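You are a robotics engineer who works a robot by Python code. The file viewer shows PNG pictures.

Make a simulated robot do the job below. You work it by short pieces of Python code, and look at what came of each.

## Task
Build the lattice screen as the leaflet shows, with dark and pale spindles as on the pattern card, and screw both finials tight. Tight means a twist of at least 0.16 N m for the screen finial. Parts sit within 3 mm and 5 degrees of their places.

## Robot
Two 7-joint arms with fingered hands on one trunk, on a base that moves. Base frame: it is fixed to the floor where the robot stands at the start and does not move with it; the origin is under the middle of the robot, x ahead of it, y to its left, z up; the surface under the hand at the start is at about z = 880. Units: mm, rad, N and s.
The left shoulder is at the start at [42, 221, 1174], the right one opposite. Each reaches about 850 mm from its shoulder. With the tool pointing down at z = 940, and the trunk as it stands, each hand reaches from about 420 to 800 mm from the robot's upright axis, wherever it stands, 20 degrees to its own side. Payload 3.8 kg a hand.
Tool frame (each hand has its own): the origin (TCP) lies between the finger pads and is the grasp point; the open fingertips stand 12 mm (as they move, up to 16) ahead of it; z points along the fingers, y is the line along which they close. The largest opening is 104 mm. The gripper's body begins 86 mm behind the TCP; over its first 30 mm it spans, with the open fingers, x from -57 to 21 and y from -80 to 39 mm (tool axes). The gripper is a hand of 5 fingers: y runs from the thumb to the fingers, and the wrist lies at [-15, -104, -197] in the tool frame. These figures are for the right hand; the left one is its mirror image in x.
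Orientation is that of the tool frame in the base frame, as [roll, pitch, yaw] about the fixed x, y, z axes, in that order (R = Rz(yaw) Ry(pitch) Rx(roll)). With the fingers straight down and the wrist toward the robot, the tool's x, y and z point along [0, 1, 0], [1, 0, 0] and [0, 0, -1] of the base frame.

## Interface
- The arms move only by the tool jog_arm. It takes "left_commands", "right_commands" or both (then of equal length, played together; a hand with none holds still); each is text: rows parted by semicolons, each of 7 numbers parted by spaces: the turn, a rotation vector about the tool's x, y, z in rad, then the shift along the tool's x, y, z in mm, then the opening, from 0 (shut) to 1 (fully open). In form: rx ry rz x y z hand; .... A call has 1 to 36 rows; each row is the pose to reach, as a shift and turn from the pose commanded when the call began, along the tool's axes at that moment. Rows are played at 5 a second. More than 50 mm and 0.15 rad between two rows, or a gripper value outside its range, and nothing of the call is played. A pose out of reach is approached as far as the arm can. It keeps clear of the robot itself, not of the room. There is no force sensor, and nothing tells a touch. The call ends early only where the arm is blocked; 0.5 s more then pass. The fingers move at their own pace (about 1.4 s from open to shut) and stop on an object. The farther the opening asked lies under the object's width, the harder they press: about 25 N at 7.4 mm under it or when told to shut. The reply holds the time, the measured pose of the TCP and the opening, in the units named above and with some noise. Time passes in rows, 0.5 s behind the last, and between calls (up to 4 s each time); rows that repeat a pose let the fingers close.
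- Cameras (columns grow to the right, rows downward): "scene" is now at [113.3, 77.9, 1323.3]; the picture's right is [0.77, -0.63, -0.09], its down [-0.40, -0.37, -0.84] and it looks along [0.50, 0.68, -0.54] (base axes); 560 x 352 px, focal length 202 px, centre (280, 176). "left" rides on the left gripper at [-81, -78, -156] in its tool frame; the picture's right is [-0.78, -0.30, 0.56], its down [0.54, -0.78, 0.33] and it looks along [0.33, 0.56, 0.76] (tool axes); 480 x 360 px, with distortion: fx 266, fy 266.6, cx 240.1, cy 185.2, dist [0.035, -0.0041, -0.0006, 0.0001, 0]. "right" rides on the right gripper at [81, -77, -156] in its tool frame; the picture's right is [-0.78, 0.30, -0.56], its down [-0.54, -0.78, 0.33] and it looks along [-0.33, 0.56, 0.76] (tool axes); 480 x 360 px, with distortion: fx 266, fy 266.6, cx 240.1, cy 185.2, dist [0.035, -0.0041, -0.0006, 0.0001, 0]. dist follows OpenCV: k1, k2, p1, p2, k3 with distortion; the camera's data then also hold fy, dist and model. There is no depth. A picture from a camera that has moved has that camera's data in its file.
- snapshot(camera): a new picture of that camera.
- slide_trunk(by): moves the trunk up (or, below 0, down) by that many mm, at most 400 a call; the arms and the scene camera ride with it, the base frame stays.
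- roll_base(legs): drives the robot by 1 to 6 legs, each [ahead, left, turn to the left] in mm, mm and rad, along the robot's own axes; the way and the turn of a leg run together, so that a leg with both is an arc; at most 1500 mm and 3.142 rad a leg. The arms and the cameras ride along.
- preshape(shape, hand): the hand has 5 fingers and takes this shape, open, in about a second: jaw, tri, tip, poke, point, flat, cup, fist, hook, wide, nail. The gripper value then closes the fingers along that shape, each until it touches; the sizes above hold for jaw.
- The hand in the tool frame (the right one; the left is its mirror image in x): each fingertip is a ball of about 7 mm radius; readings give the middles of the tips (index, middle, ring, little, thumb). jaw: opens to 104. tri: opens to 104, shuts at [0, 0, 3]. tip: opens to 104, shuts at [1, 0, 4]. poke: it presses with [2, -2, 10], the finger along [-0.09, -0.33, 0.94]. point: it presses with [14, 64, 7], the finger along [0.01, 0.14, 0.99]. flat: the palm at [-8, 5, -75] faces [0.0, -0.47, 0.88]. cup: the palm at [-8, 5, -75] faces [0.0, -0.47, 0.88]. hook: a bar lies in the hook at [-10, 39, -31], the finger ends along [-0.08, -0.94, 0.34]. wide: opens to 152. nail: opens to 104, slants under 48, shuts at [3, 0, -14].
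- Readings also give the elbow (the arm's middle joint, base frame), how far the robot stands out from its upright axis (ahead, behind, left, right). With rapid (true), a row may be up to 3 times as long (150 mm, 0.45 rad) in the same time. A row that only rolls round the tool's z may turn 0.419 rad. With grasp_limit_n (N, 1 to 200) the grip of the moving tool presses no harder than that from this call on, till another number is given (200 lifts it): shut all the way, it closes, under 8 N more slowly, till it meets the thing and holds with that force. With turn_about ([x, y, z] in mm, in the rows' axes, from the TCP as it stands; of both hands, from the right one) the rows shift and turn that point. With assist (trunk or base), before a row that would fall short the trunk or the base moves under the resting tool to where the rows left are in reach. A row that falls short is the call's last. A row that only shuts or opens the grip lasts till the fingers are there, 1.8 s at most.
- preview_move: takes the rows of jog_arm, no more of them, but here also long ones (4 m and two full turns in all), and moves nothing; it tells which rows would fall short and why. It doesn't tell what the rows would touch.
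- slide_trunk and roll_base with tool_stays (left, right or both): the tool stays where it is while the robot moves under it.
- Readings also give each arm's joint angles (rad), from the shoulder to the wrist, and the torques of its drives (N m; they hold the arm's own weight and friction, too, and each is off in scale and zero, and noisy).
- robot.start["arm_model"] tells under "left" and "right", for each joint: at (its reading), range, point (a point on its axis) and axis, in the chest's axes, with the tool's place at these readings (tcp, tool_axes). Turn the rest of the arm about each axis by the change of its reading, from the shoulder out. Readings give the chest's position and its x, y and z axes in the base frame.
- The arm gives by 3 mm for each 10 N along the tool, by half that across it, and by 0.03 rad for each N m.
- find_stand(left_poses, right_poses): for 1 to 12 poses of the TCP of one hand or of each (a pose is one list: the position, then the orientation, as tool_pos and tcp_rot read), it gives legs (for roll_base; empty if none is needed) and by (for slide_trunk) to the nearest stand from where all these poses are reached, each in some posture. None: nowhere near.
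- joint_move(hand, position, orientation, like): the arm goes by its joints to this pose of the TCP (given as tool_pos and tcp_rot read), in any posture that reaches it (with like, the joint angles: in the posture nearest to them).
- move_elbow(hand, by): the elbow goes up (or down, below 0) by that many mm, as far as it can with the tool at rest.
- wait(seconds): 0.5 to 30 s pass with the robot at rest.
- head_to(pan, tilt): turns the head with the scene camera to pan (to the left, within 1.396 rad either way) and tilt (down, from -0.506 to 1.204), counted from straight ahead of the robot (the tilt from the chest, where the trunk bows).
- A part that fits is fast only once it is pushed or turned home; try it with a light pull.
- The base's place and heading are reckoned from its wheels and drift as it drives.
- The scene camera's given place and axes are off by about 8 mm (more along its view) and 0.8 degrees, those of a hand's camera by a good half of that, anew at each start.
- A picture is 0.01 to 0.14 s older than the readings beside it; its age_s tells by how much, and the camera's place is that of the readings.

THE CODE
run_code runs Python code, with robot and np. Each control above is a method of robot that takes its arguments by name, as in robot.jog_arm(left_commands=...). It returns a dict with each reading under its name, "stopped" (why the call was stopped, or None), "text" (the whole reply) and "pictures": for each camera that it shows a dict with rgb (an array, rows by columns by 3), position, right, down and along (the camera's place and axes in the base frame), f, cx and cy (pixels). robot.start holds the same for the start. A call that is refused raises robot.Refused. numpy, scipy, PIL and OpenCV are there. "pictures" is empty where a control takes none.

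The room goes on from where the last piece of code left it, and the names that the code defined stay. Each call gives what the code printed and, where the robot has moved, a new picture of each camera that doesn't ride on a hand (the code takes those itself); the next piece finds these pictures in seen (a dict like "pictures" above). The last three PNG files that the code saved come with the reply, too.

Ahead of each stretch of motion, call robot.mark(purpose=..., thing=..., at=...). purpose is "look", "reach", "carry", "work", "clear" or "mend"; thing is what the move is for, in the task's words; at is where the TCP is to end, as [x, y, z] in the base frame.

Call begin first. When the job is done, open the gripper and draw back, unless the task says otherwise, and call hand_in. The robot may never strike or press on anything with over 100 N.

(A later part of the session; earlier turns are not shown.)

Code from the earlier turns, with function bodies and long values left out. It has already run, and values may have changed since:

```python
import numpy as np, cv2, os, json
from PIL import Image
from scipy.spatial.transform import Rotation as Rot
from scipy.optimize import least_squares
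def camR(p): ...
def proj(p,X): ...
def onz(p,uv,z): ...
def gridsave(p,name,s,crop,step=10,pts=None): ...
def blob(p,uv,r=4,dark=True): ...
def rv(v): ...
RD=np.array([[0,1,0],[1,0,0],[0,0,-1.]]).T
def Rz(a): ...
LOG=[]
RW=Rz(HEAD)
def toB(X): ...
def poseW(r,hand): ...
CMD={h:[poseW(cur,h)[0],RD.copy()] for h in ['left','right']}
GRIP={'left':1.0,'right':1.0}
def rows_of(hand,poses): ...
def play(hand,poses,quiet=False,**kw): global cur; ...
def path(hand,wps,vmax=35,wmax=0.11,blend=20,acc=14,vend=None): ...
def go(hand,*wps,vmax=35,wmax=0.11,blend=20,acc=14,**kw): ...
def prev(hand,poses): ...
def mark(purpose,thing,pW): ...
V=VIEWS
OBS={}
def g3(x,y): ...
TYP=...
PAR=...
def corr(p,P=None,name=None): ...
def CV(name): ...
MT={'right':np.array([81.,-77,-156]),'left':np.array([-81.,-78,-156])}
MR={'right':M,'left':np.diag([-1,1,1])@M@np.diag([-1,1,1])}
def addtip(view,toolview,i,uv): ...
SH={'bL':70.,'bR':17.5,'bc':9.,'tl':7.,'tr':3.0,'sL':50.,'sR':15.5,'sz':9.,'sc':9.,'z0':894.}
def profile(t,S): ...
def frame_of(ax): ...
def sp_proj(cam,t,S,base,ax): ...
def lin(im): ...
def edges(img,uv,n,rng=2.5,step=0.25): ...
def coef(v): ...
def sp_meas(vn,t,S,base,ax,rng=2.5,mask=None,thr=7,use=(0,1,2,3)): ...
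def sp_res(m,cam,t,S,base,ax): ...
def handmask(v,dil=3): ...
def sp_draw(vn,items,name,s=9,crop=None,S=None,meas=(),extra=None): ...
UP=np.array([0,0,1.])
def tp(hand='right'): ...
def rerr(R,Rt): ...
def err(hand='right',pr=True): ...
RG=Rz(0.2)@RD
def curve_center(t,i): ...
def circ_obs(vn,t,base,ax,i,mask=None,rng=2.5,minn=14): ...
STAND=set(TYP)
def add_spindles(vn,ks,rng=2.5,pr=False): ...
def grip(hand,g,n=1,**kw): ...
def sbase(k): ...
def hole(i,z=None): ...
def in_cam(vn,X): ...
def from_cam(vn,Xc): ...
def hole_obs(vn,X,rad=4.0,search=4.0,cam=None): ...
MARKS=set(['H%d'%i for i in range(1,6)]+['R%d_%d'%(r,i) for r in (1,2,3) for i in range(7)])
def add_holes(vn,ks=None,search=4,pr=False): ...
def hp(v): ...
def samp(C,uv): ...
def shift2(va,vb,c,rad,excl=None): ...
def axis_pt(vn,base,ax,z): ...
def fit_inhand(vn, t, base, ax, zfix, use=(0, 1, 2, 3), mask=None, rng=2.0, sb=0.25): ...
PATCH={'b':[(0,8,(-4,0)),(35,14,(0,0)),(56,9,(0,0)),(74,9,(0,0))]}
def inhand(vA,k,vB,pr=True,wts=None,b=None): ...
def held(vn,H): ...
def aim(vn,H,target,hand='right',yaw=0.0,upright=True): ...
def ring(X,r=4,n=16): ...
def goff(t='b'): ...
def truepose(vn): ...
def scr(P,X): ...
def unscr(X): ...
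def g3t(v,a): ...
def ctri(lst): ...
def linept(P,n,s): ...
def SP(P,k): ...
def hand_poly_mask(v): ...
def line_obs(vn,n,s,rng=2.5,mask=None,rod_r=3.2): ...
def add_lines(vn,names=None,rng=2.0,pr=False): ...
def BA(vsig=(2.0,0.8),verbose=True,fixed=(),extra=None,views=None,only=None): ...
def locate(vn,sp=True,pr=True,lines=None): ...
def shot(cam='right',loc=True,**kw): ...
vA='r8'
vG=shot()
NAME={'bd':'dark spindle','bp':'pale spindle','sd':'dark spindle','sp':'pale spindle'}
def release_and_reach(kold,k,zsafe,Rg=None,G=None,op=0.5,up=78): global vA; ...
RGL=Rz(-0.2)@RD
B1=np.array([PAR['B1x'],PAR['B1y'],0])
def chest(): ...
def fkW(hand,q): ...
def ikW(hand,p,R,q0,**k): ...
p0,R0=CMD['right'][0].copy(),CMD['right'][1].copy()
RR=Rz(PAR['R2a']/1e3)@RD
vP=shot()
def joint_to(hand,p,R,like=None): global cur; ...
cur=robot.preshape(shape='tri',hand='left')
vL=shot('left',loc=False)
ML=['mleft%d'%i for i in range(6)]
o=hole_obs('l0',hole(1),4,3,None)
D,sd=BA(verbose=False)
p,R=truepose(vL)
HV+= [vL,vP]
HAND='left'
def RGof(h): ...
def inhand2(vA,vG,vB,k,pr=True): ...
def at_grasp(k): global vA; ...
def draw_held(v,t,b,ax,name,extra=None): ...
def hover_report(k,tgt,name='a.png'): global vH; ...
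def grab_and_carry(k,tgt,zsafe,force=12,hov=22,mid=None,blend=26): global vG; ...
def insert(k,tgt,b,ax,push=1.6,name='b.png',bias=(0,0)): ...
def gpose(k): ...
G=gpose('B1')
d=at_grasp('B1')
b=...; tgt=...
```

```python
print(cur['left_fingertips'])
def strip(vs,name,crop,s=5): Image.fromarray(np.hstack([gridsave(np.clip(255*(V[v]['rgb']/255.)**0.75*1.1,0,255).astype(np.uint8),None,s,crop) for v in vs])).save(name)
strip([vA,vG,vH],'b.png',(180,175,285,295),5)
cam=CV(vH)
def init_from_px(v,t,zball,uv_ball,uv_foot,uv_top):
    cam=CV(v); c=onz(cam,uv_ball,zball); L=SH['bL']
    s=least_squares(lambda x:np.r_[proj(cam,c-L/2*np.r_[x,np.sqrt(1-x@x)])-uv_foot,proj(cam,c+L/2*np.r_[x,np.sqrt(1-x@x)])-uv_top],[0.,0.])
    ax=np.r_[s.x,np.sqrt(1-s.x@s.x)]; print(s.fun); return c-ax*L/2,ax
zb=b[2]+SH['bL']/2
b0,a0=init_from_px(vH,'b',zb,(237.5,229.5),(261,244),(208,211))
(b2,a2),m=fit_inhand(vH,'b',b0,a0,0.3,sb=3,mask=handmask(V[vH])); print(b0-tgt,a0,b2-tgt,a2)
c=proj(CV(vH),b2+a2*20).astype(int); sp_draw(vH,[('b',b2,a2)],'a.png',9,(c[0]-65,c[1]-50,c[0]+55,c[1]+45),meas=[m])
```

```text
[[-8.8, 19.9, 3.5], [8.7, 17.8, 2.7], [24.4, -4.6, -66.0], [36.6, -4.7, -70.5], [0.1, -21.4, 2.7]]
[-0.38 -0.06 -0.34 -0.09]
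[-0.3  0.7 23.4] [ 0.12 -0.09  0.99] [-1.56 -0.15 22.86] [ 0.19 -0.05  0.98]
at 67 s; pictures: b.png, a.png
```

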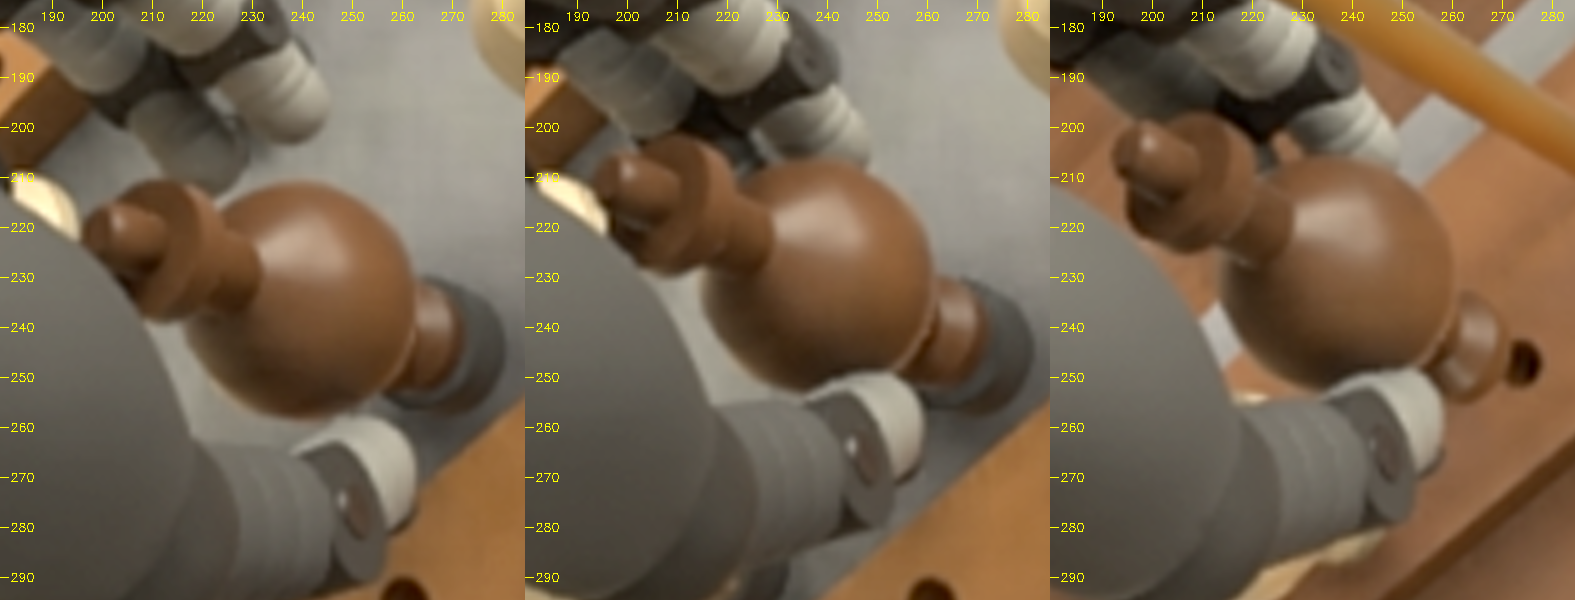

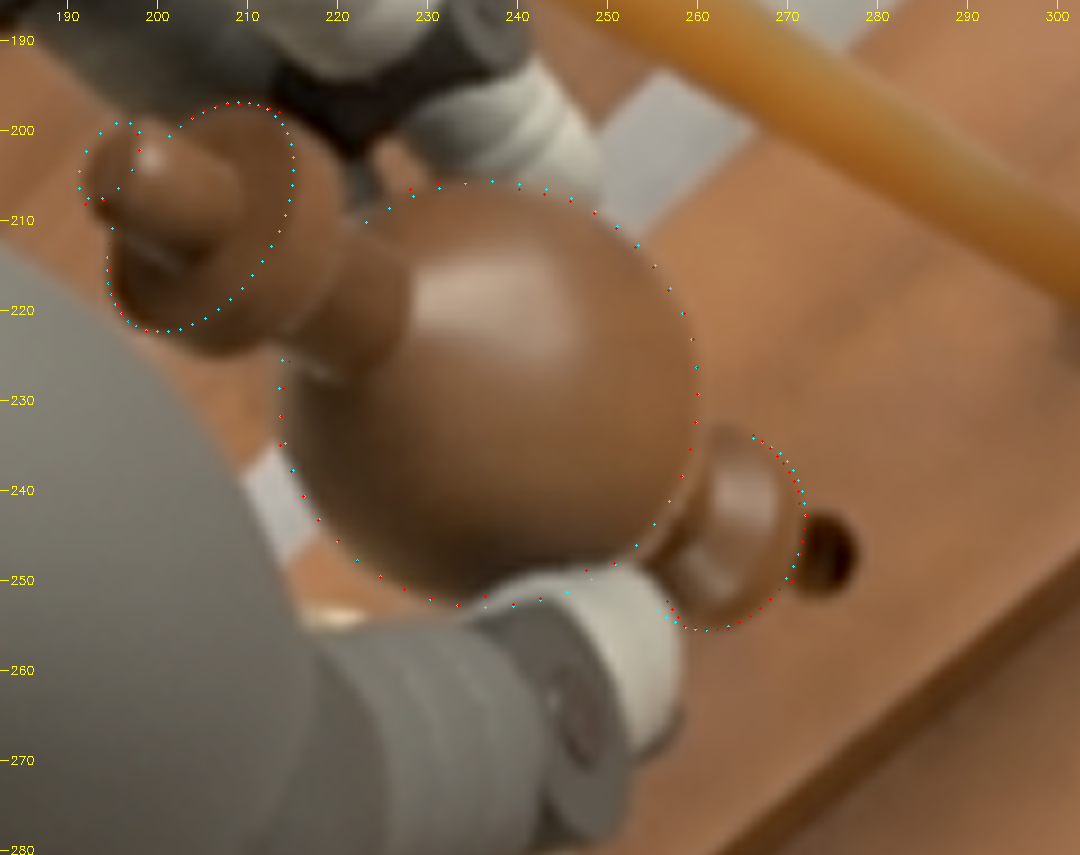

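```python
mk=handmask(V[vA]); o=circ_obs(vA,'b',SP(PAR,'hB1'),UP,0,mk); print('standing',o)
(bg,ag),m=fit_inhand(vG,'b',SP(PAR,'hB1')+[0,0,0.8],np.array([0.11,0,1]),0.2,sb=1.5,mask=handmask(V[vG]),rng=3); print('grip',bg-SP(PAR,'hB1'),ag,circ_obs(vG,'b',bg,ag,0,mk))
p,R=truepose(vG); print('grip centre in tool',(bg+ag*SH['bL']/2-p)@R)
cb=from_cam(vH,in_cam(vG,bg+ag*SH['bL']/2)); print('ball by grip picture',cb-tgt,'by fit',b2+a2*SH['bL']/2-tgt,circ_obs(vH,'b',b2,a2,0,mk))
(b3,a3),m=fit_inhand(vH,'b',b2,a2,5,sb=5,mask=mk); print('free',b3+a3*SH['bL']/2-tgt,b3-tgt,a3)
(b2,a2),m=fit_inhand(vH,'b',cb-a2*SH['bL']/2,a2,0.3,sb=3,mask=mk); print(b2-tgt,a2)
H=(in_cam(vH,b2),a2@camR(CV(vH)))
pT,RT=aim(vH,H,tgt+[0,0,20],'left')
mark('mend','dark spindle',pT)
go('left',(pT,RT),wmax=0.07,acc=10)
vH=shot('left'); b,ax=held(vH,H); (b2,a2),m=fit_inhand(vH,'b',b,ax,0.2,sb=1,mask=mk); print(b-tgt,ax,b2-tgt,a2)
o=hole_obs(vH,tgt,4.0,2); print(o and onz(CV(vH),o[0],tgt[2])-tgt)
draw_held(vH,'b',b2,a2,'a.png',ring(tgt))
vs=shot('scene',sp=False,lines=['DL']); sp_draw(vs,[('b',b2,a2)],'c.png',14,(280,125,350,185),extra=proj(CV(vs),ring(tgt)))
```

```text
standing (array([239.44, 234.26]), np.float64(-0.4473133317985548), np.float64(0.13126830175492937))
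grip [ 1.6   1.19 -2.38] [ 0.12 -0.01  0.99] (array([237.73, 229.58]), np.float64(-0.04705248783886386), np.float64(0.14149471527661003))
grip centre in tool [1.5  4.45 6.03]
ball by grip picture [ 5.57 -1.43 55.19] by fit [ 5.09 -1.89 57.33] (array([236.77, 229.09]), np.float64(-0.11848301168244431), np.float64(0.13629704049029565))
free [ 5.41 -1.65 56.81] [-1.39  0.   22.37] [ 0.19 -0.05  0.98]
[-1.31  0.08 22.12] [ 0.2  -0.05  0.98]
t 68.6 left at [619.85 -88.04 974.2 ] err [-0.36 -1.86  1.81] rot err mrad [1.45 2.44 0.59] w 25.8
l25 n 17 med 0.10 [-0.53  1.89  0.55 -0.85  0.2  -1.96] out []
[-1.    0.33 19.07] [ 0. -0.  1.] [-0.9   0.65 19.14] [ 0. -0.  1.]
None
s26 n 7 med 0.05 [ 0.16  0.54 -0.4  -0.32  0.12  0.13] out []
at 69 s; pictures: scene, a.png, c.png
```

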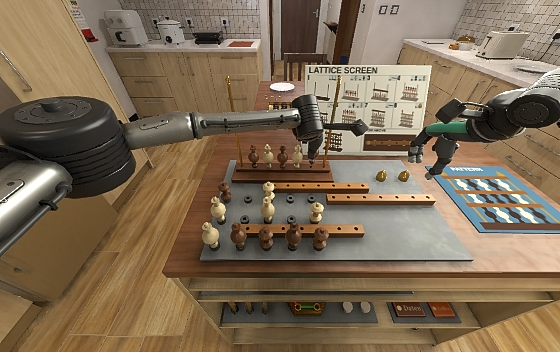

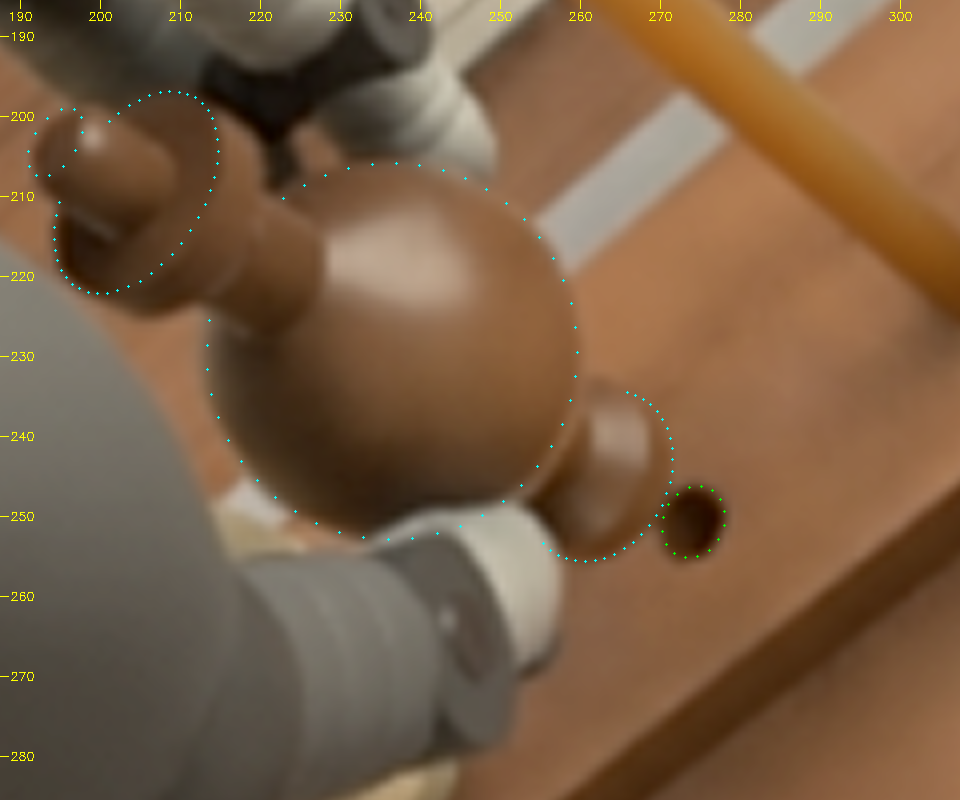

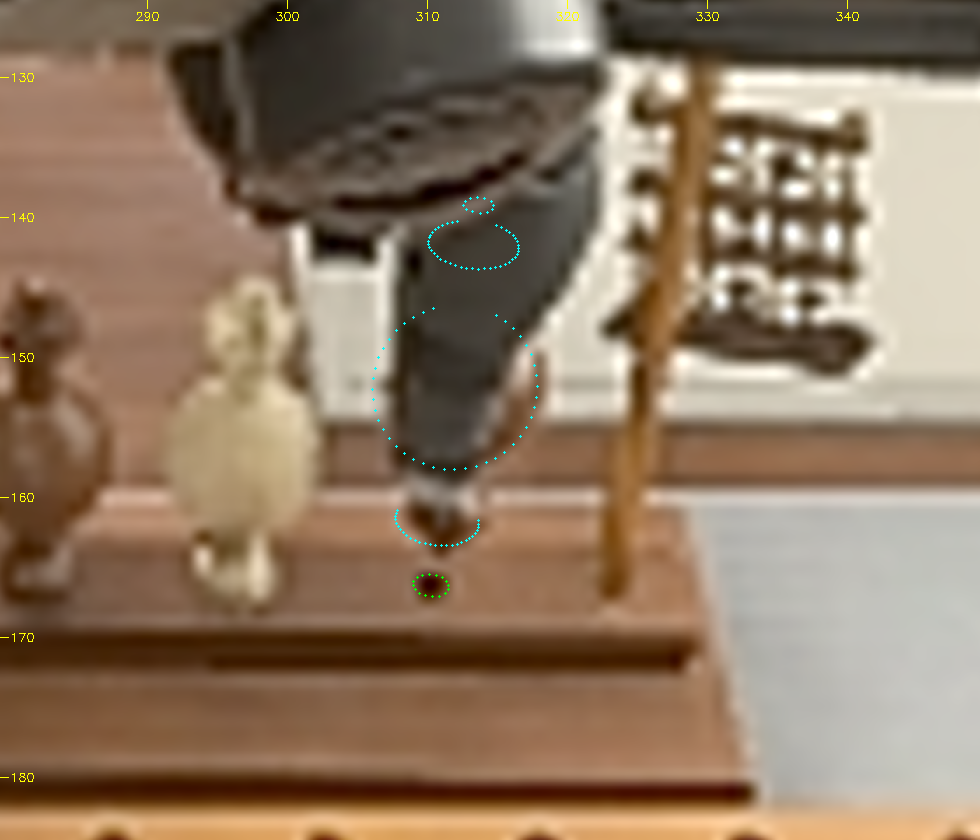

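```python
def fit_inhand(vn,t,base,ax,zfix,use=(0,1,2,3),mask=None,rng=2.0,sb=0.25,zat=0.0,sdepth=None,eb0=0.):
    """foot, lean and an edge bias; the height of the axis point zat (or its range from the camera) is held"""
    x=np.zeros(6); F=frame_of(ax); cam=CV(vn); X0=base+ax*zat; d0=np.linalg.norm(X0-cam['position'])
    def pose(x): return base+x[:3],F@np.array([x[3]/50,x[4]/50,1])/np.linalg.norm([x[3]/50,x[4]/50,1])
    for it in range(4):
        m=sp_meas(vn,t,SH,*pose(x),rng=rng if it==0 else 1.5,mask=mask,use=use)
        b_,a_=pose(x); uv=sp_proj(cam,t,SH,b_,a_)[0][m['idx']]
        zc=np.array([SH[t+'L']+SH['tl'] if i==3 else curve_center(t,i) for i in m['ids']]); sg=np.sign(((uv-proj(cam,b_+np.outer(zc,a_)))*m['n']).sum(1))
        def f(x):
            b_,a_=pose(x); r=(sp_res(m,cam,t,SH,b_,a_)+sg*x[5])*m['w']/0.45
            r=np.sign(r)*np.sqrt(0.49*np.log1p(r*r/0.49)); X=b_+a_*zat
            return np.r_[r,x[:2]/sb,(X[2]-X0[2])/zfix if sdepth is None else (np.linalg.norm(X-cam['position'])-d0)/sdepth,(x[5]-eb0)/0.3]
        x=least_squares(f,x,diff_step=1e-4,x_scale=1.0).x if 0 else least_squares(f,x+1e-6).x
    m['bias']=x[5]
    return pose(x),m
hB=SP(PAR,'hB1')
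(bs,as_),m=fit_inhand(vA,'b',hB,UP,0.05,sb=1.5,mask=mk); print('standing',bs-hB,as_*1000,m['bias'])
(bg,ag),m=fit_inhand(vG,'b',hB+[0,0,0.8],np.array([0.11,0,1]),0.05,sb=1.5,mask=mk,rng=3); print('grip',bg-hB,ag,m['bias'])
cg=bg+ag*SH['bL']/2; p,R=truepose(vG); print('grip centre in tool',(cg-p)@R)
cb=from_cam(vH,in_cam(vG,cg))
(b2,a2),m=fit_inhand(vH,'b',cb-a2*SH['bL']/2,a2,0.1,sb=3,mask=mk,zat=SH['bL']/2,sdepth=0.05); print('hover',b2-tgt,a2*1000,m['bias'])
draw_held(vH,'b',b2,a2,'a.png',ring(tgt)); sp_draw(vs,[('b',b2,a2)],'c.png',14,(280,125,350,185),extra=proj(CV(vs),ring(tgt)))
```

```text
standing [ 0.09 -0.19 -0.  ] [ -6.09   5.39 999.97] -0.34503582193987453
grip [0.11 0.54 0.8 ] [ 0.11 -0.03  0.99] -0.2193480743949567
grip centre in tool [-0.17  2.94  2.84]
hover [-2.14  0.04 21.12] [-12.97 -12.91 999.83] -0.10313785185281524
at 69 s; pictures: a.png, c.png
```

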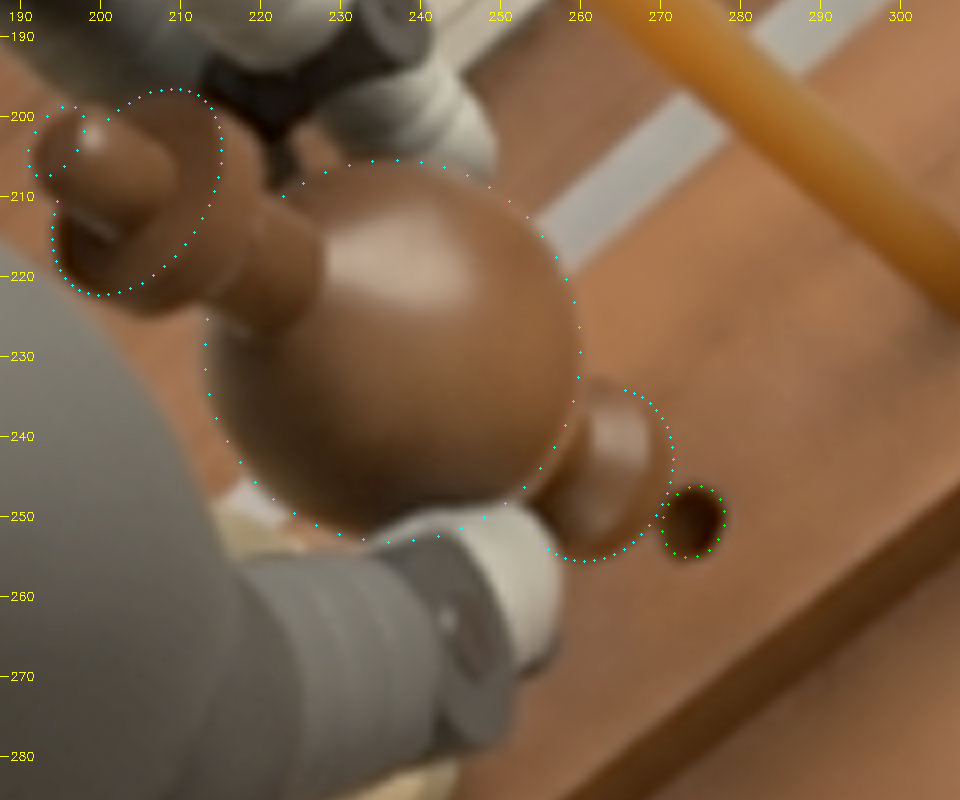

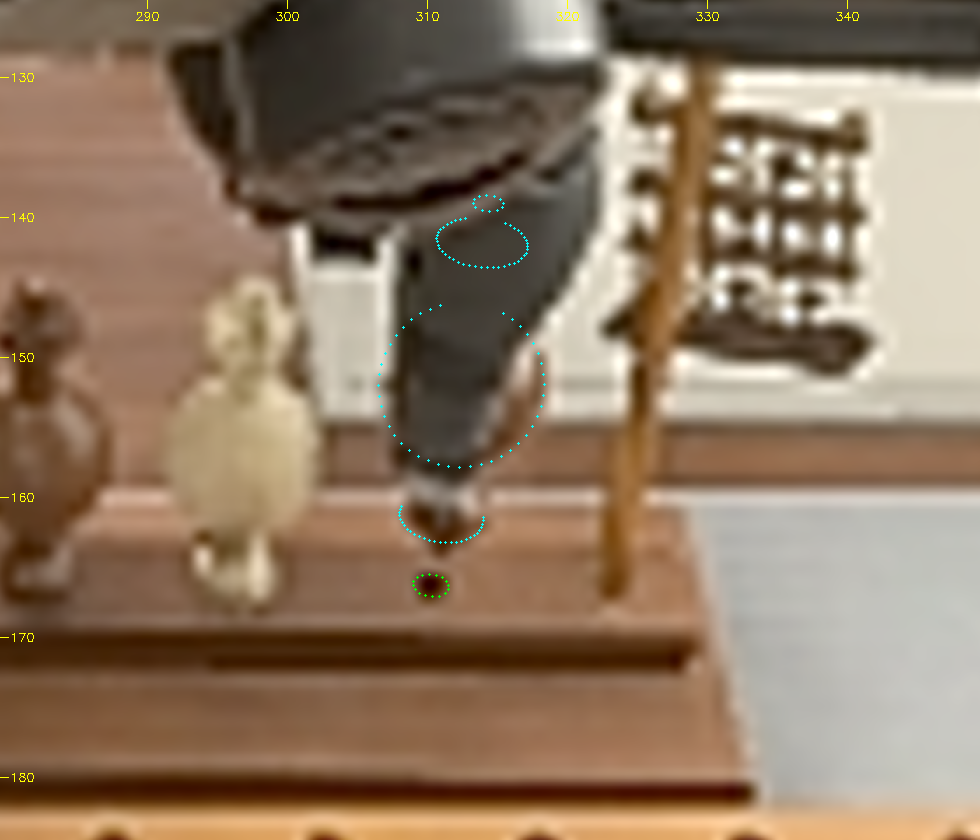

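```python
def zgrip(t): return SH['bL']/2 if t=='b' else SH['sL']-SH['sz']
def refit(v,t,H,rng=2.0):
    b,ax=held(v,H); (b2,a2),m=fit_inhand(v,t,b,ax,0.1,sb=2,mask=handmask(V[v]),zat=zgrip(t),sdepth=0.05,rng=rng)
    return b2,a2,m
def hold_of(v,b,ax): return (in_cam(v,b),ax@camR(CV(v)))
def insert(k,tgt,b,ax,push=1.6,name='b.png',bias=(0,0)):
    p0,R0=CMD[HAND][0].copy(),CMD[HAND][1].copy(); h=b[2]-tgt[2]; H=hold_of(vH,b,ax); t=TYP[k][0]
    dR=rv(np.cross(ax,UP)); pT=tgt+np.r_[bias,0]+dR@(p0-b); RT=dR@R0
    zs=[h*0.8,h*0.55,8,4,1,-push] if h>17 else [h*0.8,8,4,1,-push]
    play(HAND,[(pT+[0,0,z],RT,0) for z in zs])
    v=shot(HAND); b,ax=held(v,H); b2,a2,m=refit(v,t,H); print(v,'foot-hole rigid',b-tgt,'refit',b2-tgt,'lean',a2[:2]*1000)
    draw_held(v,t,tgt,UP,name)
    return b2-tgt
d=insert('B1',tgt,b2,a2,bias=(-0.3,-0.1))
vs=shot('scene',sp=False,lines=['DL']); sp_draw(vs,[('b',hole(i),UP) for i in range(1,6)],'c.png',11,(225,125,350,185))
```

```text
t 70.3 left at [623.56 -85.55 955.9 ] err [1.03 0.31 6.21] rot err mrad [ 8.08 -6.21 -2.44] w 25.6
l27 n 16 med 0.11 [-0.54 -0.95 -0.49  0.15 -1.11 -0.71] out []
l27 foot-hole rigid [0.64 0.93 3.35] refit [0.31 0.62 3.24] lean [-1.37 -3.09]
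s28 n 7 med 0.07 [ 0.29  0.58  0.14 -0.14  0.05 -0.12] out []
at 70 s; pictures: scene, b.png, c.png
```

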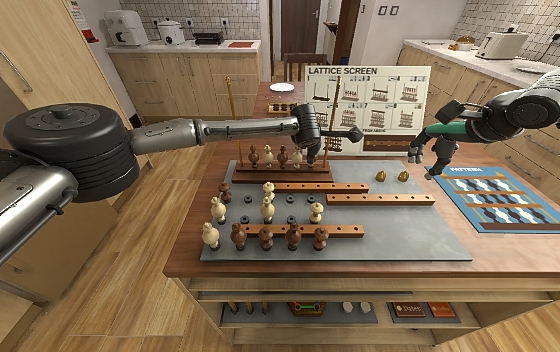

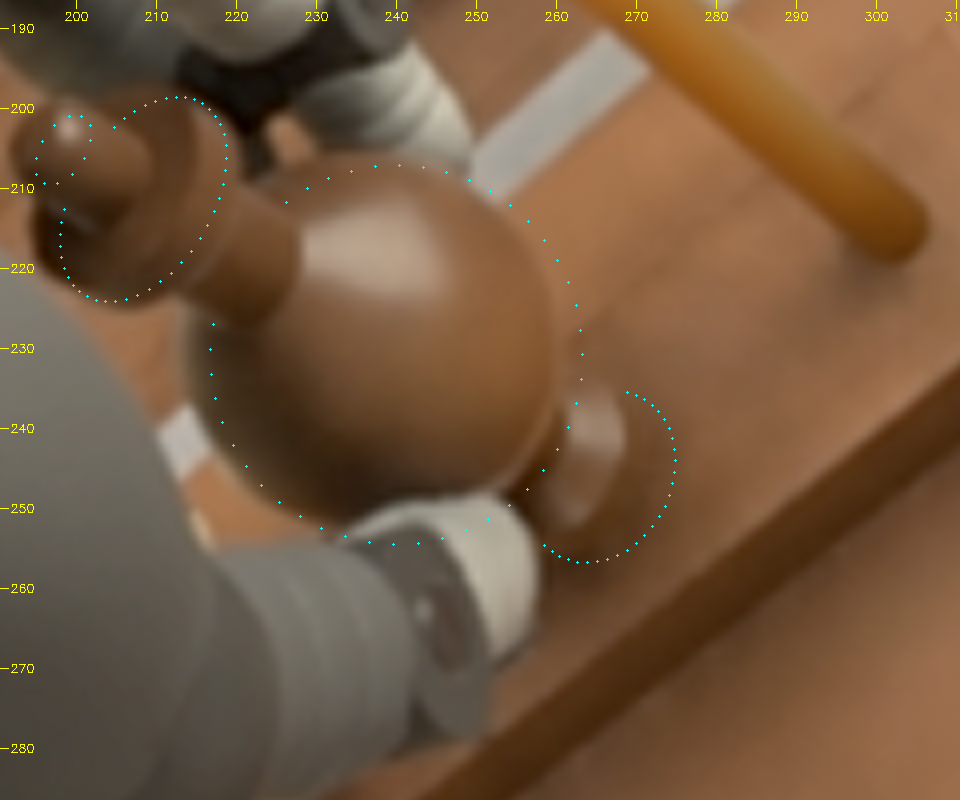

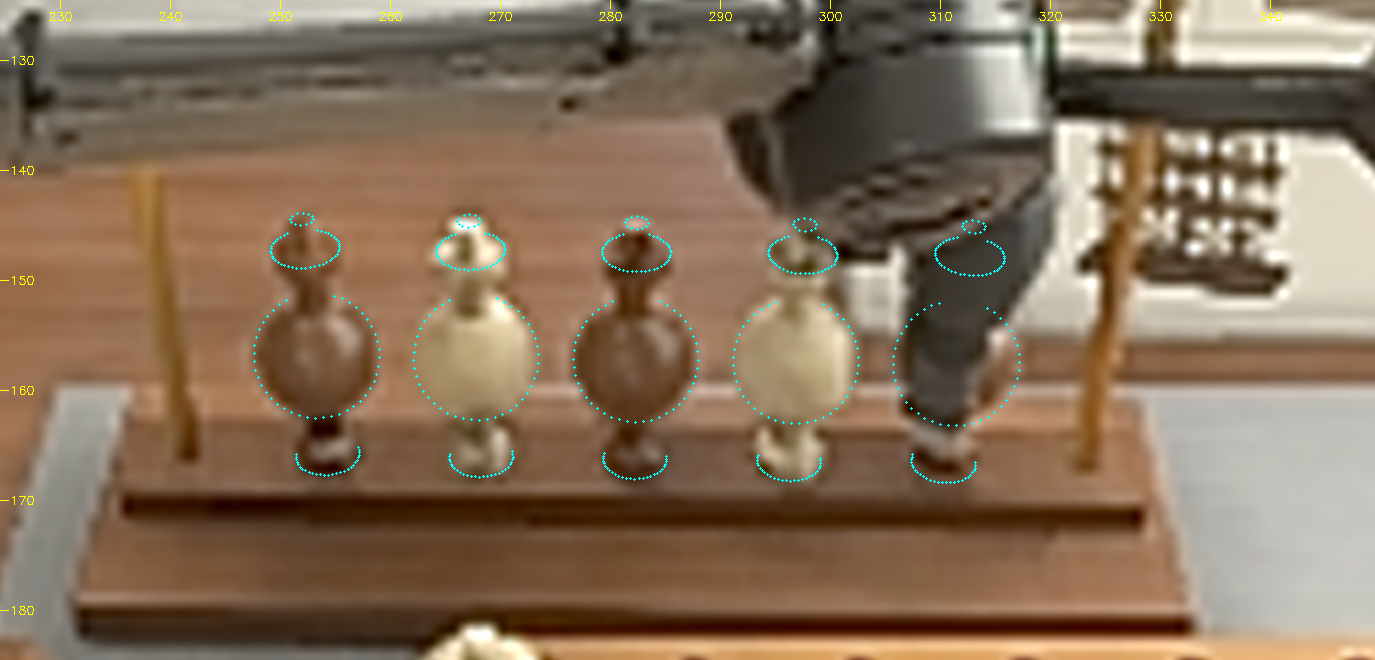

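```python
print(cur['left_fingertips'],cur['left_joint torques'])
p0,R0=CMD['left'][0].copy(),CMD['left'][1].copy()
mark('clear','dark spindle',p0+[-15,0,90])
play('left',[(p0+[0.5,0,4],R0,0),(p0+[0.5,0,7],R0,0),(p0+[0.5,0,7],R0,0.44)])
go('left',(p0+[0,0,85],R0,0.5),(p0+[-60,10,105],RGL,0.5),vmax=30,acc=9,blend=20)
MARKS.discard('H5')
v=shot('left'); sp_draw(v,[('b',hole(i),UP) for i in range(1,6)],'a.png',5,(130,110,400,340))
vs=shot('scene',sp=False,lines=['DL']); sp_draw(vs,[('b',hole(i),UP) for i in range(1,6)],'c.png',11,(225,125,350,185))
```

```text
[[-8.8, 19.9, 3.5], [8.7, 17.8, 2.7], [24.4, -4.6, -66.0], [36.6, -4.7, -70.5], [1.2, -20.9, 2.9]] [9.44, -0.5, 5.16, -0.23, 0.45, 0.02, 0.17]
t 72.2 left at [622.57 -85.37 959.  ] err [-0.46  0.48  2.31] rot err mrad [ 1.82 -1.87 -1.46] w 45.6
t 74.3 left at [ 561.04  -75.96 1053.1 ] err [-1.49 -0.11 -1.59] rot err mrad [-0.67  1.76  3.2 ] w 50.5
l29 n 33 med 0.09 [-0.34 -0.93 -0.16  0.18  0.57  0.52] out []
s30 n 6 med 0.04 [ 0.49  0.47 -0.19 -0.1   0.09 -0.12] out []
at 74 s; pictures: scene, a.png, c.png
```

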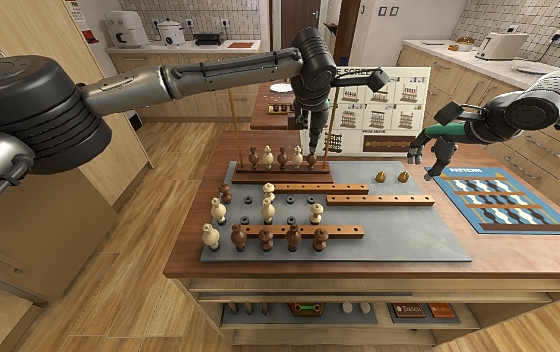

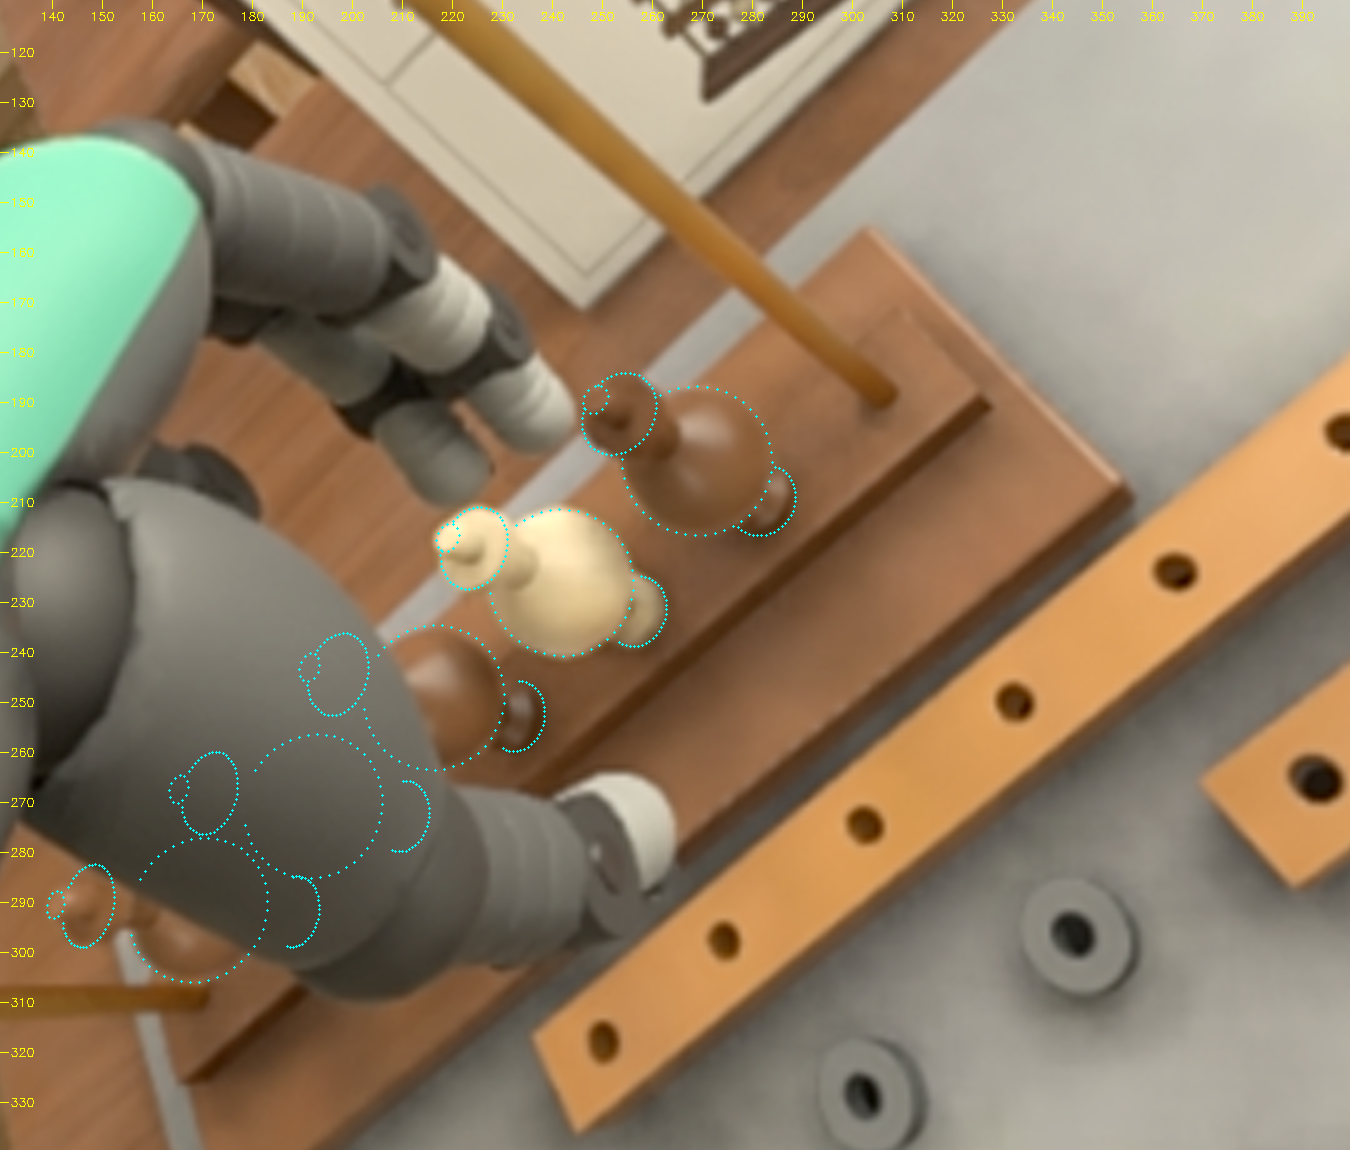

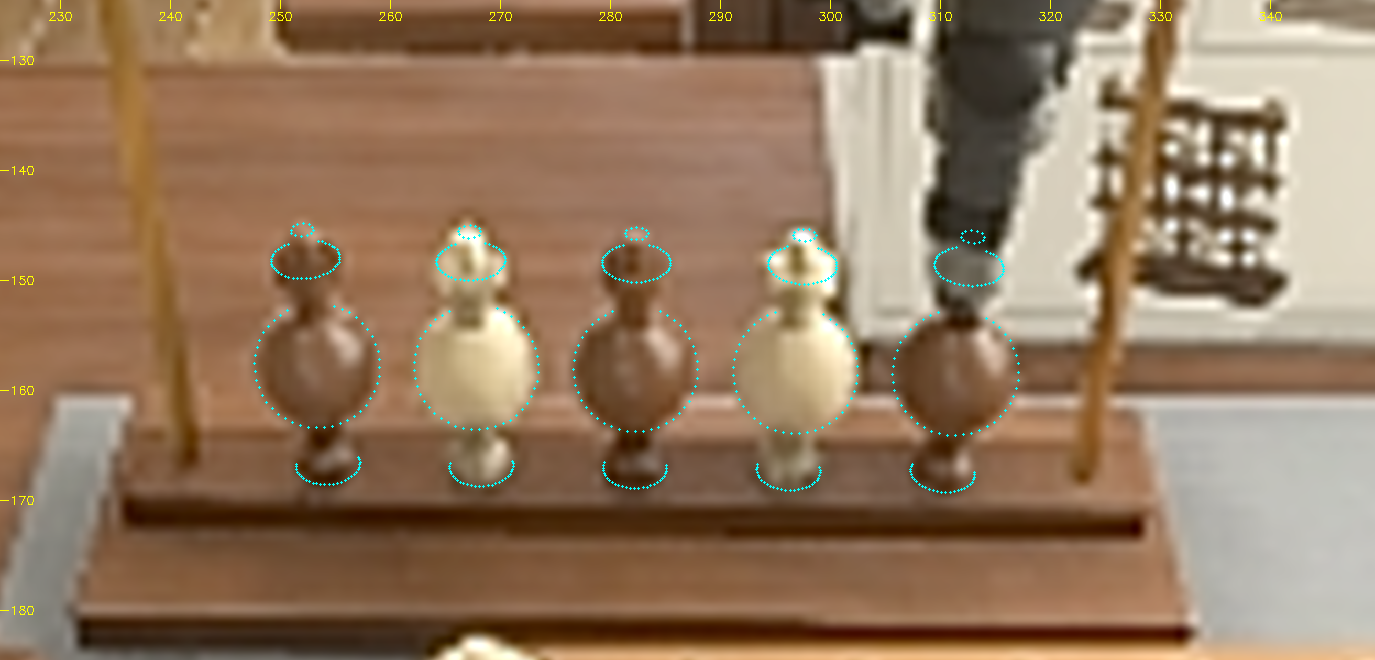

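```python
HV+=['l29']
for v,uv in [('r0',(262.5,25)),('s1',(225.5,66)),('s30',(227,75))]:
    cam=CV(v); zs=np.arange(240,300,0.5); P=proj(cam,np.array([linept(PAR,'DL',z) for z in zs])); i=np.argmin(np.linalg.norm(P-uv,axis=1)); print(v,zs[i],P[i])
tk=lambda n:np.array([linept(PAR,n,z) for z in (240,250,260,270,280)])
a=gridsave(V['r0'],None,12,(235,10,285,60),10,proj(CV('r0'),tk('DL')))
b=gridsave(V['s1'],None,12,(200,45,250,95),10,proj(CV('s1'),tk('DL')))
Image.fromarray(np.hstack([a,b])).save('a.png')
def railbox(c,R,w=11,h=20,l=147):
    P=[]
    for y in np.arange(-l,l+1,7):
        P+=[(-w,y,0),(w,y,0),(-w,y,-h)]
    for x in np.linspace(-w,w,5): P+=[(x,l,0),(x,-l,0),(x,l,-h),(x,-l,-h)]
    return c+np.array(P,float)@R.T
def railpose(n): return np.array([PAR[n+'x'],PAR[n+'y'],PAR['rz']]),Rz(PAR[n+'a']/1e3)
gridsave(V['l21'],'b.png',7,(290,40,480,240),10,proj(CV('l21'),np.vstack([railbox(*railpose(n)) for n in ['R1','R2','R3']])))
def camof(hand,p,R):
    c=dict(V['l21' if hand=='left' else 'r3']); c['position']=p+R@MT[hand]; c['right'],c['down'],c['along']=(R@MR[hand]).T; return corr(c)
def Ry(a): return rv([0,a,0])
ql=np.array(cur['left_joint angles'])
for P_,yaw,pit in [((520,290,1170),-0.5,0.35),((540,280,1170),-0.7,0.35),((520,270,1150),-0.7,0.5),((530,290,1190),-0.6,0.3)]:
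    R=Rz(yaw)@Ry(-pit)@RD; c=camof('left',np.array(P_,float),R)
    print(P_,yaw,pit,'cam',c['position'],'rod tops',proj(c,linept(PAR,'DL',272)),proj(c,linept(PAR,'DR',272)),'H1',proj(c,hole(1)),'H5',proj(c,hole(5)),'R1_0',proj(c,SP(PAR,'R1_0')),ikW('left',P_,R,ql)[1:])
```

```text
r0 262.0 [261.99  24.3 ]
s1 262.0 [224.72  66.21]
s30 268.0 [226.65  75.13]
(520, 290, 1170) -0.5 0.35 cam [ 366.41  279.   1288.97] rod tops [279.07  64.08] [ 426.31 -109.1 ] H1 [386.49 183.43] H5 [452.48 101.73] R1_0 [467.22 167.62] (np.float64(1.3043830727131805e-13), np.float64(1.0868938374202301e-16), np.float64(0.5921250066193098))
(540, 280, 1170) -0.7 0.35 cam [ 387.29  299.73 1288.97] rod tops [257.15  85.4 ] [361.33 -58.73] H1 [366.07 195.05] H5 [408.48 115.72] R1_0 [435.87 171.85] (np.float64(1.6587787186393757e-13), np.float64(2.2031534544926605e-16), np.float64(0.7764767134361832))
(520, 270, 1150) -0.7 0.5 cam [ 354.8   300.24 1248.28] rod tops [244.75  97.88] [352.33 -21.75] H1 [364.   215.57] H5 [410.61 139.31] R1_0 [435.73 193.53] (np.float64(1.4149660693638304e-13), np.float64(1.7780458628701807e-16), np.float64(0.5927271984719986))
(530, 290, 1190) -0.6 0.3 cam [ 381.12  290.93 1315.3 ] rod tops [275.77  80.11] [394.26 -80.78] H1 [375.25 185.22] H5 [426.25 105.74] R1_0 [447.12 166.25] (np.float64(1.139086659085919e-13), np.float64(4.273863217427371e-16), np.float64(0.748693729091823))
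at 74 s; pictures: a.png, b.png
```

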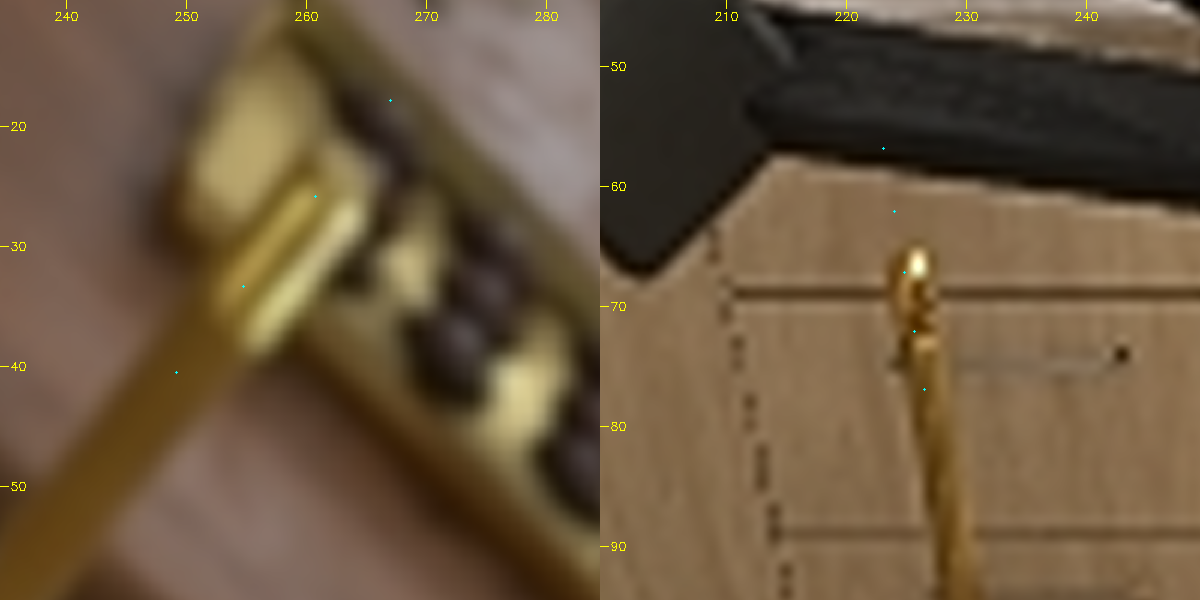

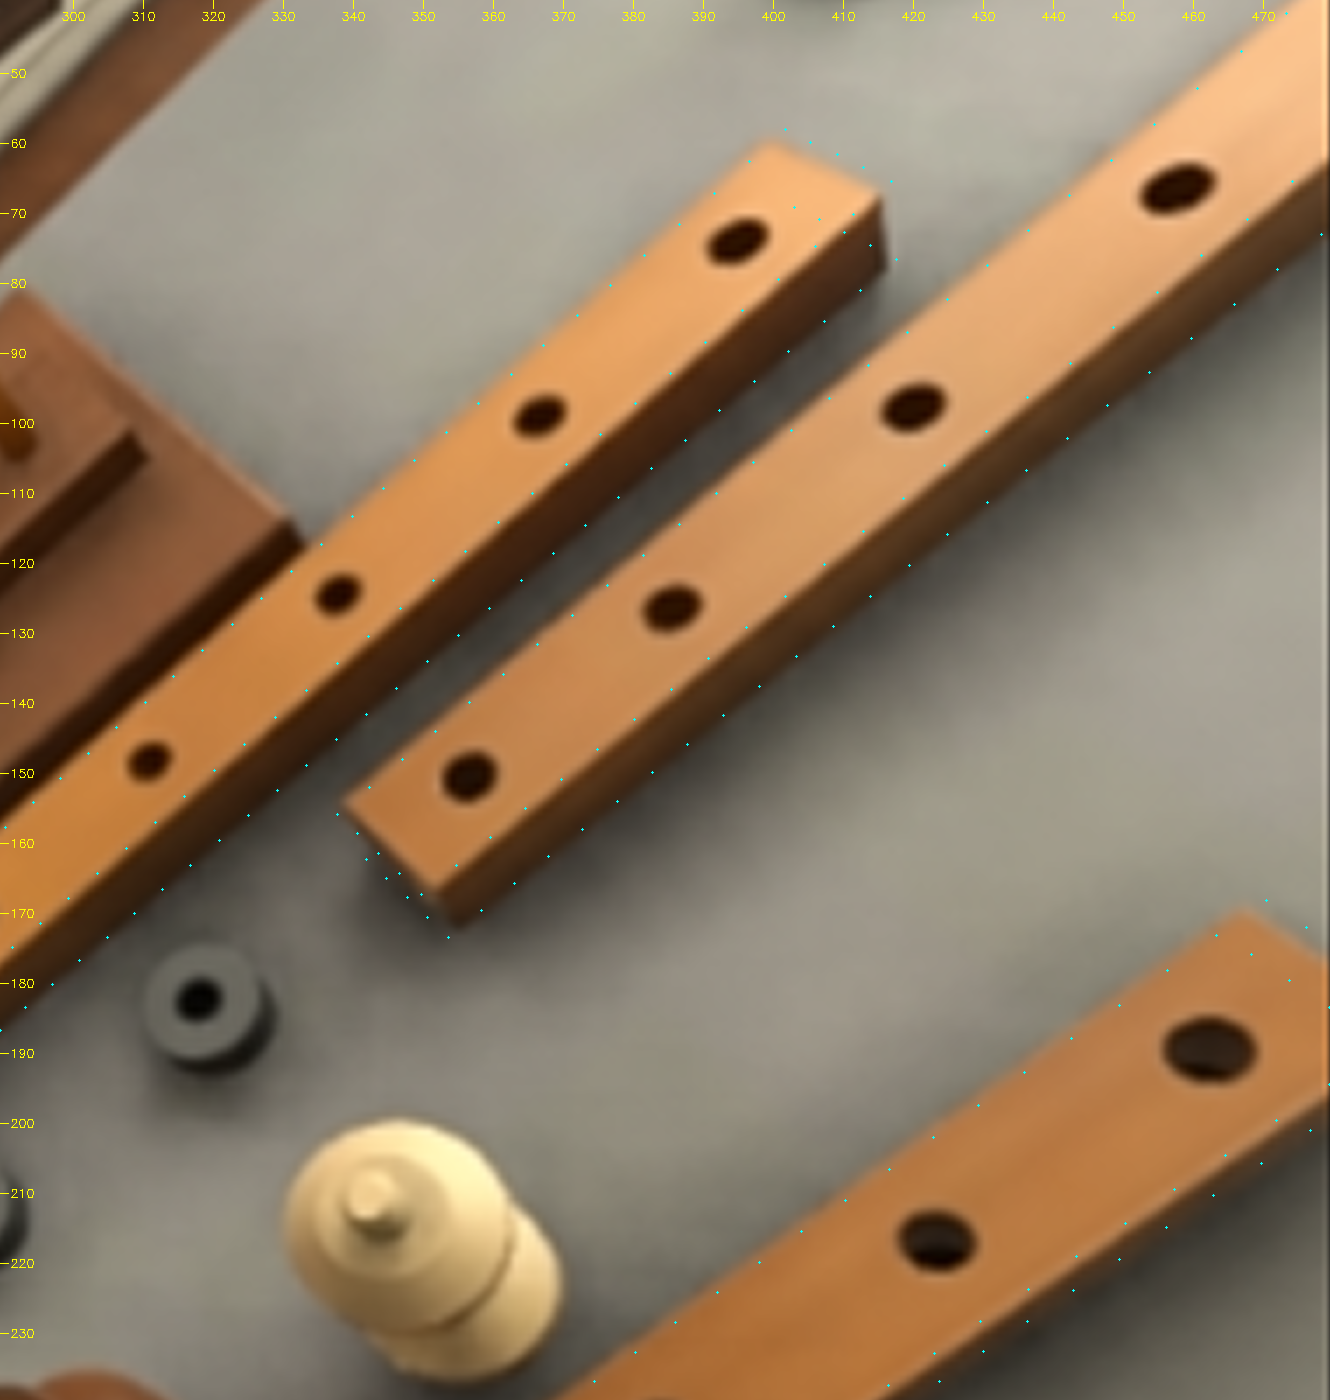

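```python
ROD=263.
def Rx(a): return rv([a,0,0])
res=[]
for yaw in (-0.6,-0.75,-0.9,-1.05):
  for pit in (0.3,0.45,0.6):
    for rol in (0,-0.2,-0.4):
        R=Rz(yaw)@Ry(-pit)@Rx(rol)@RD; C=np.array([400,290,1260.]); P_=C-R@MT['left']; c=camof('left',P_,R)
        a,b_=proj(c,linept(PAR,'DL',ROD)),proj(c,linept(PAR,'DR',ROD)); h1=proj(c,hole(1))
        if b_[1]>15 and b_[0]<460 and a[1]<125+max(0,a[0]-215)*1.5 and h1[1]<340:
            q,ep,er,mg=ikW('left',P_,R,ql); res.append((np.linalg.norm(rerr(R,RGL)),yaw,pit,rol,P_,a,b_,h1,ep,mg))
for r_ in sorted(res,key=lambda r:r[0])[:8]: print(*r_)
RS=Rz(PAR['syaw']/1e3)@RD
c2,_=railpose('R2')
print(prev('right',[(c2+[0,0,-5],RR,0.3),(c2+[0,0,120],RR,0.3),(np.array([540,-60,1200]),RS,0.3),(hole(3)+[0,0,ROD+25],RS,0.3),(hole(3)+[0,0,80],RS,0.3)]))
```

```text
0.7661826151351445 -0.6 0.45 -0.4 [ 528.7   218.74 1136.14] [219.59 120.44] [339.87  42.65] [293.88 258.  ] 1.789393328007948e-13 0.6590716922744271
0.766623260229179 -0.75 0.45 -0.2 [ 538.16  227.43 1141.77] [218.73 124.14] [323.77  22.85] [317.88 246.16] 1.433273415397787e-13 0.7259351686631383
0.7755404380555834 -0.6 0.6 -0.2 [ 559.21  239.72 1164.57] [271.95 140.53] [393.22  41.16] [369.83 278.33] 1.6587787186393757e-13 0.7333405178715227
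0.808285106565282 -0.75 0.6 0 [ 566.77  245.34 1175.29] [276.01 140.95] [381.27  21.85] [399.89 263.85] 1.1457157353758233e-13 0.7550308197935538
0.8701655983984449 -0.75 0.6 -0.2 [ 549.9   216.49 1164.57] [238.29 159.68] [341.43  67.15] [340.17 289.06] 2.8598793445408586e-13 0.6379111419588659
0.9014583262874475 -0.9 0.3 -0.4 [ 489.36  199.68 1115.65] [126.31 112.57] [235.77  25.13] [228.31 238.9 ] 3.9305282046880537e-13 0.6283408743426917
0.913833544237981 -0.9 0.6 0 [ 558.22  220.92 1175.29] [245.8  165.41] [333.26  56.94] [370.92 279.41] 1.5888218580782548e-13 0.6815160277187213
right hand would fall short: row 3, 4, 5 (row 3: the arm would meet the other arm; short by 51.0 mm and 0.0 rad; the last pose is in reach with the trunk moved by -100.0 mm; with assist the robot looks for a place from which the rows are in reach)
right fingertips at the last pose, as now bent (base frame): [[499.0, 620.0, 991.0], [504.0, 603.0, 991.0], [473.0, 578.0, 1050.0], [475.0, 567.0, 1056.0], [444.0, 596.0, 992.0]]
at 74 s; pictures: scene
```

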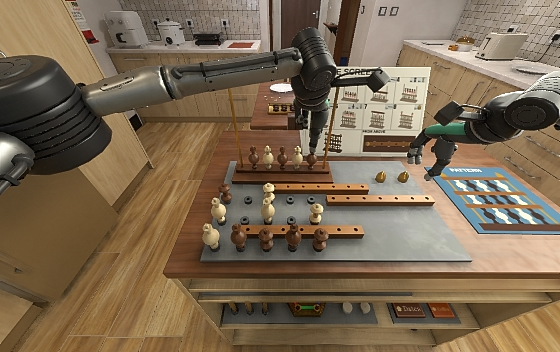

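```python
def play2(pl,pr,**kw):
    global cur
    n=max(len(pl),len(pr)); pl=pl+[pl[-1]]*(n-len(pl)); pr=pr+[pr[-1]]*(n-len(pr)); assert n<=36
    r=robot.jog_arm(left_commands=rows_of('left',pl),right_commands=rows_of('right',pr),**kw); cur=r; LOG.append({k:v for k,v in r.items() if k!='pictures'})
    for h,ps in (('left',pl),('right',pr)):
        CMD[h]=[np.array(ps[-1][0],float),np.array(ps[-1][1])]; GRIP[h]=ps[-1][2]; p,R=poseW(r,h)
        print('t',r['clock'],h,'at',p,'err',p-CMD[h][0],'rot',1000*rerr(R,CMD[h][1]),'w',r[h+'_grip_width'])
    if r['stopped']: print('STOPPED',r['stopped'],r['text'])
    return r
RWATCH=Rz(-0.6)@Ry(-0.6)@Rx(-0.2)@RD; PWATCH=np.array([556,243,1165.])
pl=path('left',[([500,-10,1085],RGL),([495,170,1135],Rz(-0.45)@Ry(-0.35)@Rx(-0.1)@RD),(PWATCH,RWATCH)],vmax=40,wmax=0.12,acc=13,blend=45)
RR=Rz(PAR['R2a']/1e3)@RD; GR=np.array([PAR['R2x']+1.0,PAR['R2y']+0.3,901.8])
pr=path('right',[(GR+[0,0,45],RR,0.35),(GR,RR,0.35)],vmax=18,acc=7,blend=25)
print(len(pl),len(pr)); print(robot.preview_move(left_commands=rows_of('left',pl))['text'][:200])
mark('reach','rail',GR)
play2(pl,pr)
vA=shot('right'); vW=shot('left')
p,R=truepose(vA); print('rail centre in tool',(railpose('R2')[0]-p)@R,rerr(R,RR)*1000)
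gridsave(V[vA],'a.png',3,(0,0,480,360),20,proj(CV(vA),railbox(*railpose('R2'),12,18,146)))
gridsave(V[vW],'b.png',3,(0,0,480,360),20,proj(CV(vW),np.array([linept(PAR,n,ROD) for n in ('DL','DR')])))
```

```text
13 11
every row is in reach
left fingertips at the last pose, as now bent (base frame): [[365.0, 801.0, 1182.0], [372.0, 818.0, 1180.0], [321.0, 864.0, 1202.0], [322.0, 877.0, 1205.0], [317.0, 827.0, 1144.0
t 77.4 left at [ 555.9   243.99 1165.5 ] err [-0.1   0.99  0.5 ] rot [ 0.42 -0.6  -0.8 ] w 50.5
t 77.4 right at [ 509.27 -266.77  902.3 ] err [-0.52 -0.11  0.5 ] rot [1.97 2.62 1.4 ] w 37.3
r31 n 11 med 0.06 [ 1.47  1.27  1.31 -1.21  0.14 -0.7 ] out []
l32 n 28 med 0.06 [ 2.69  0.62  0.92  0.45  2.01 -0.77] out []
rail centre in tool [-0.86  0.15 -3.12] [3.73 2.73 1.24]
at 77 s; pictures: scene, a.png, b.png
```

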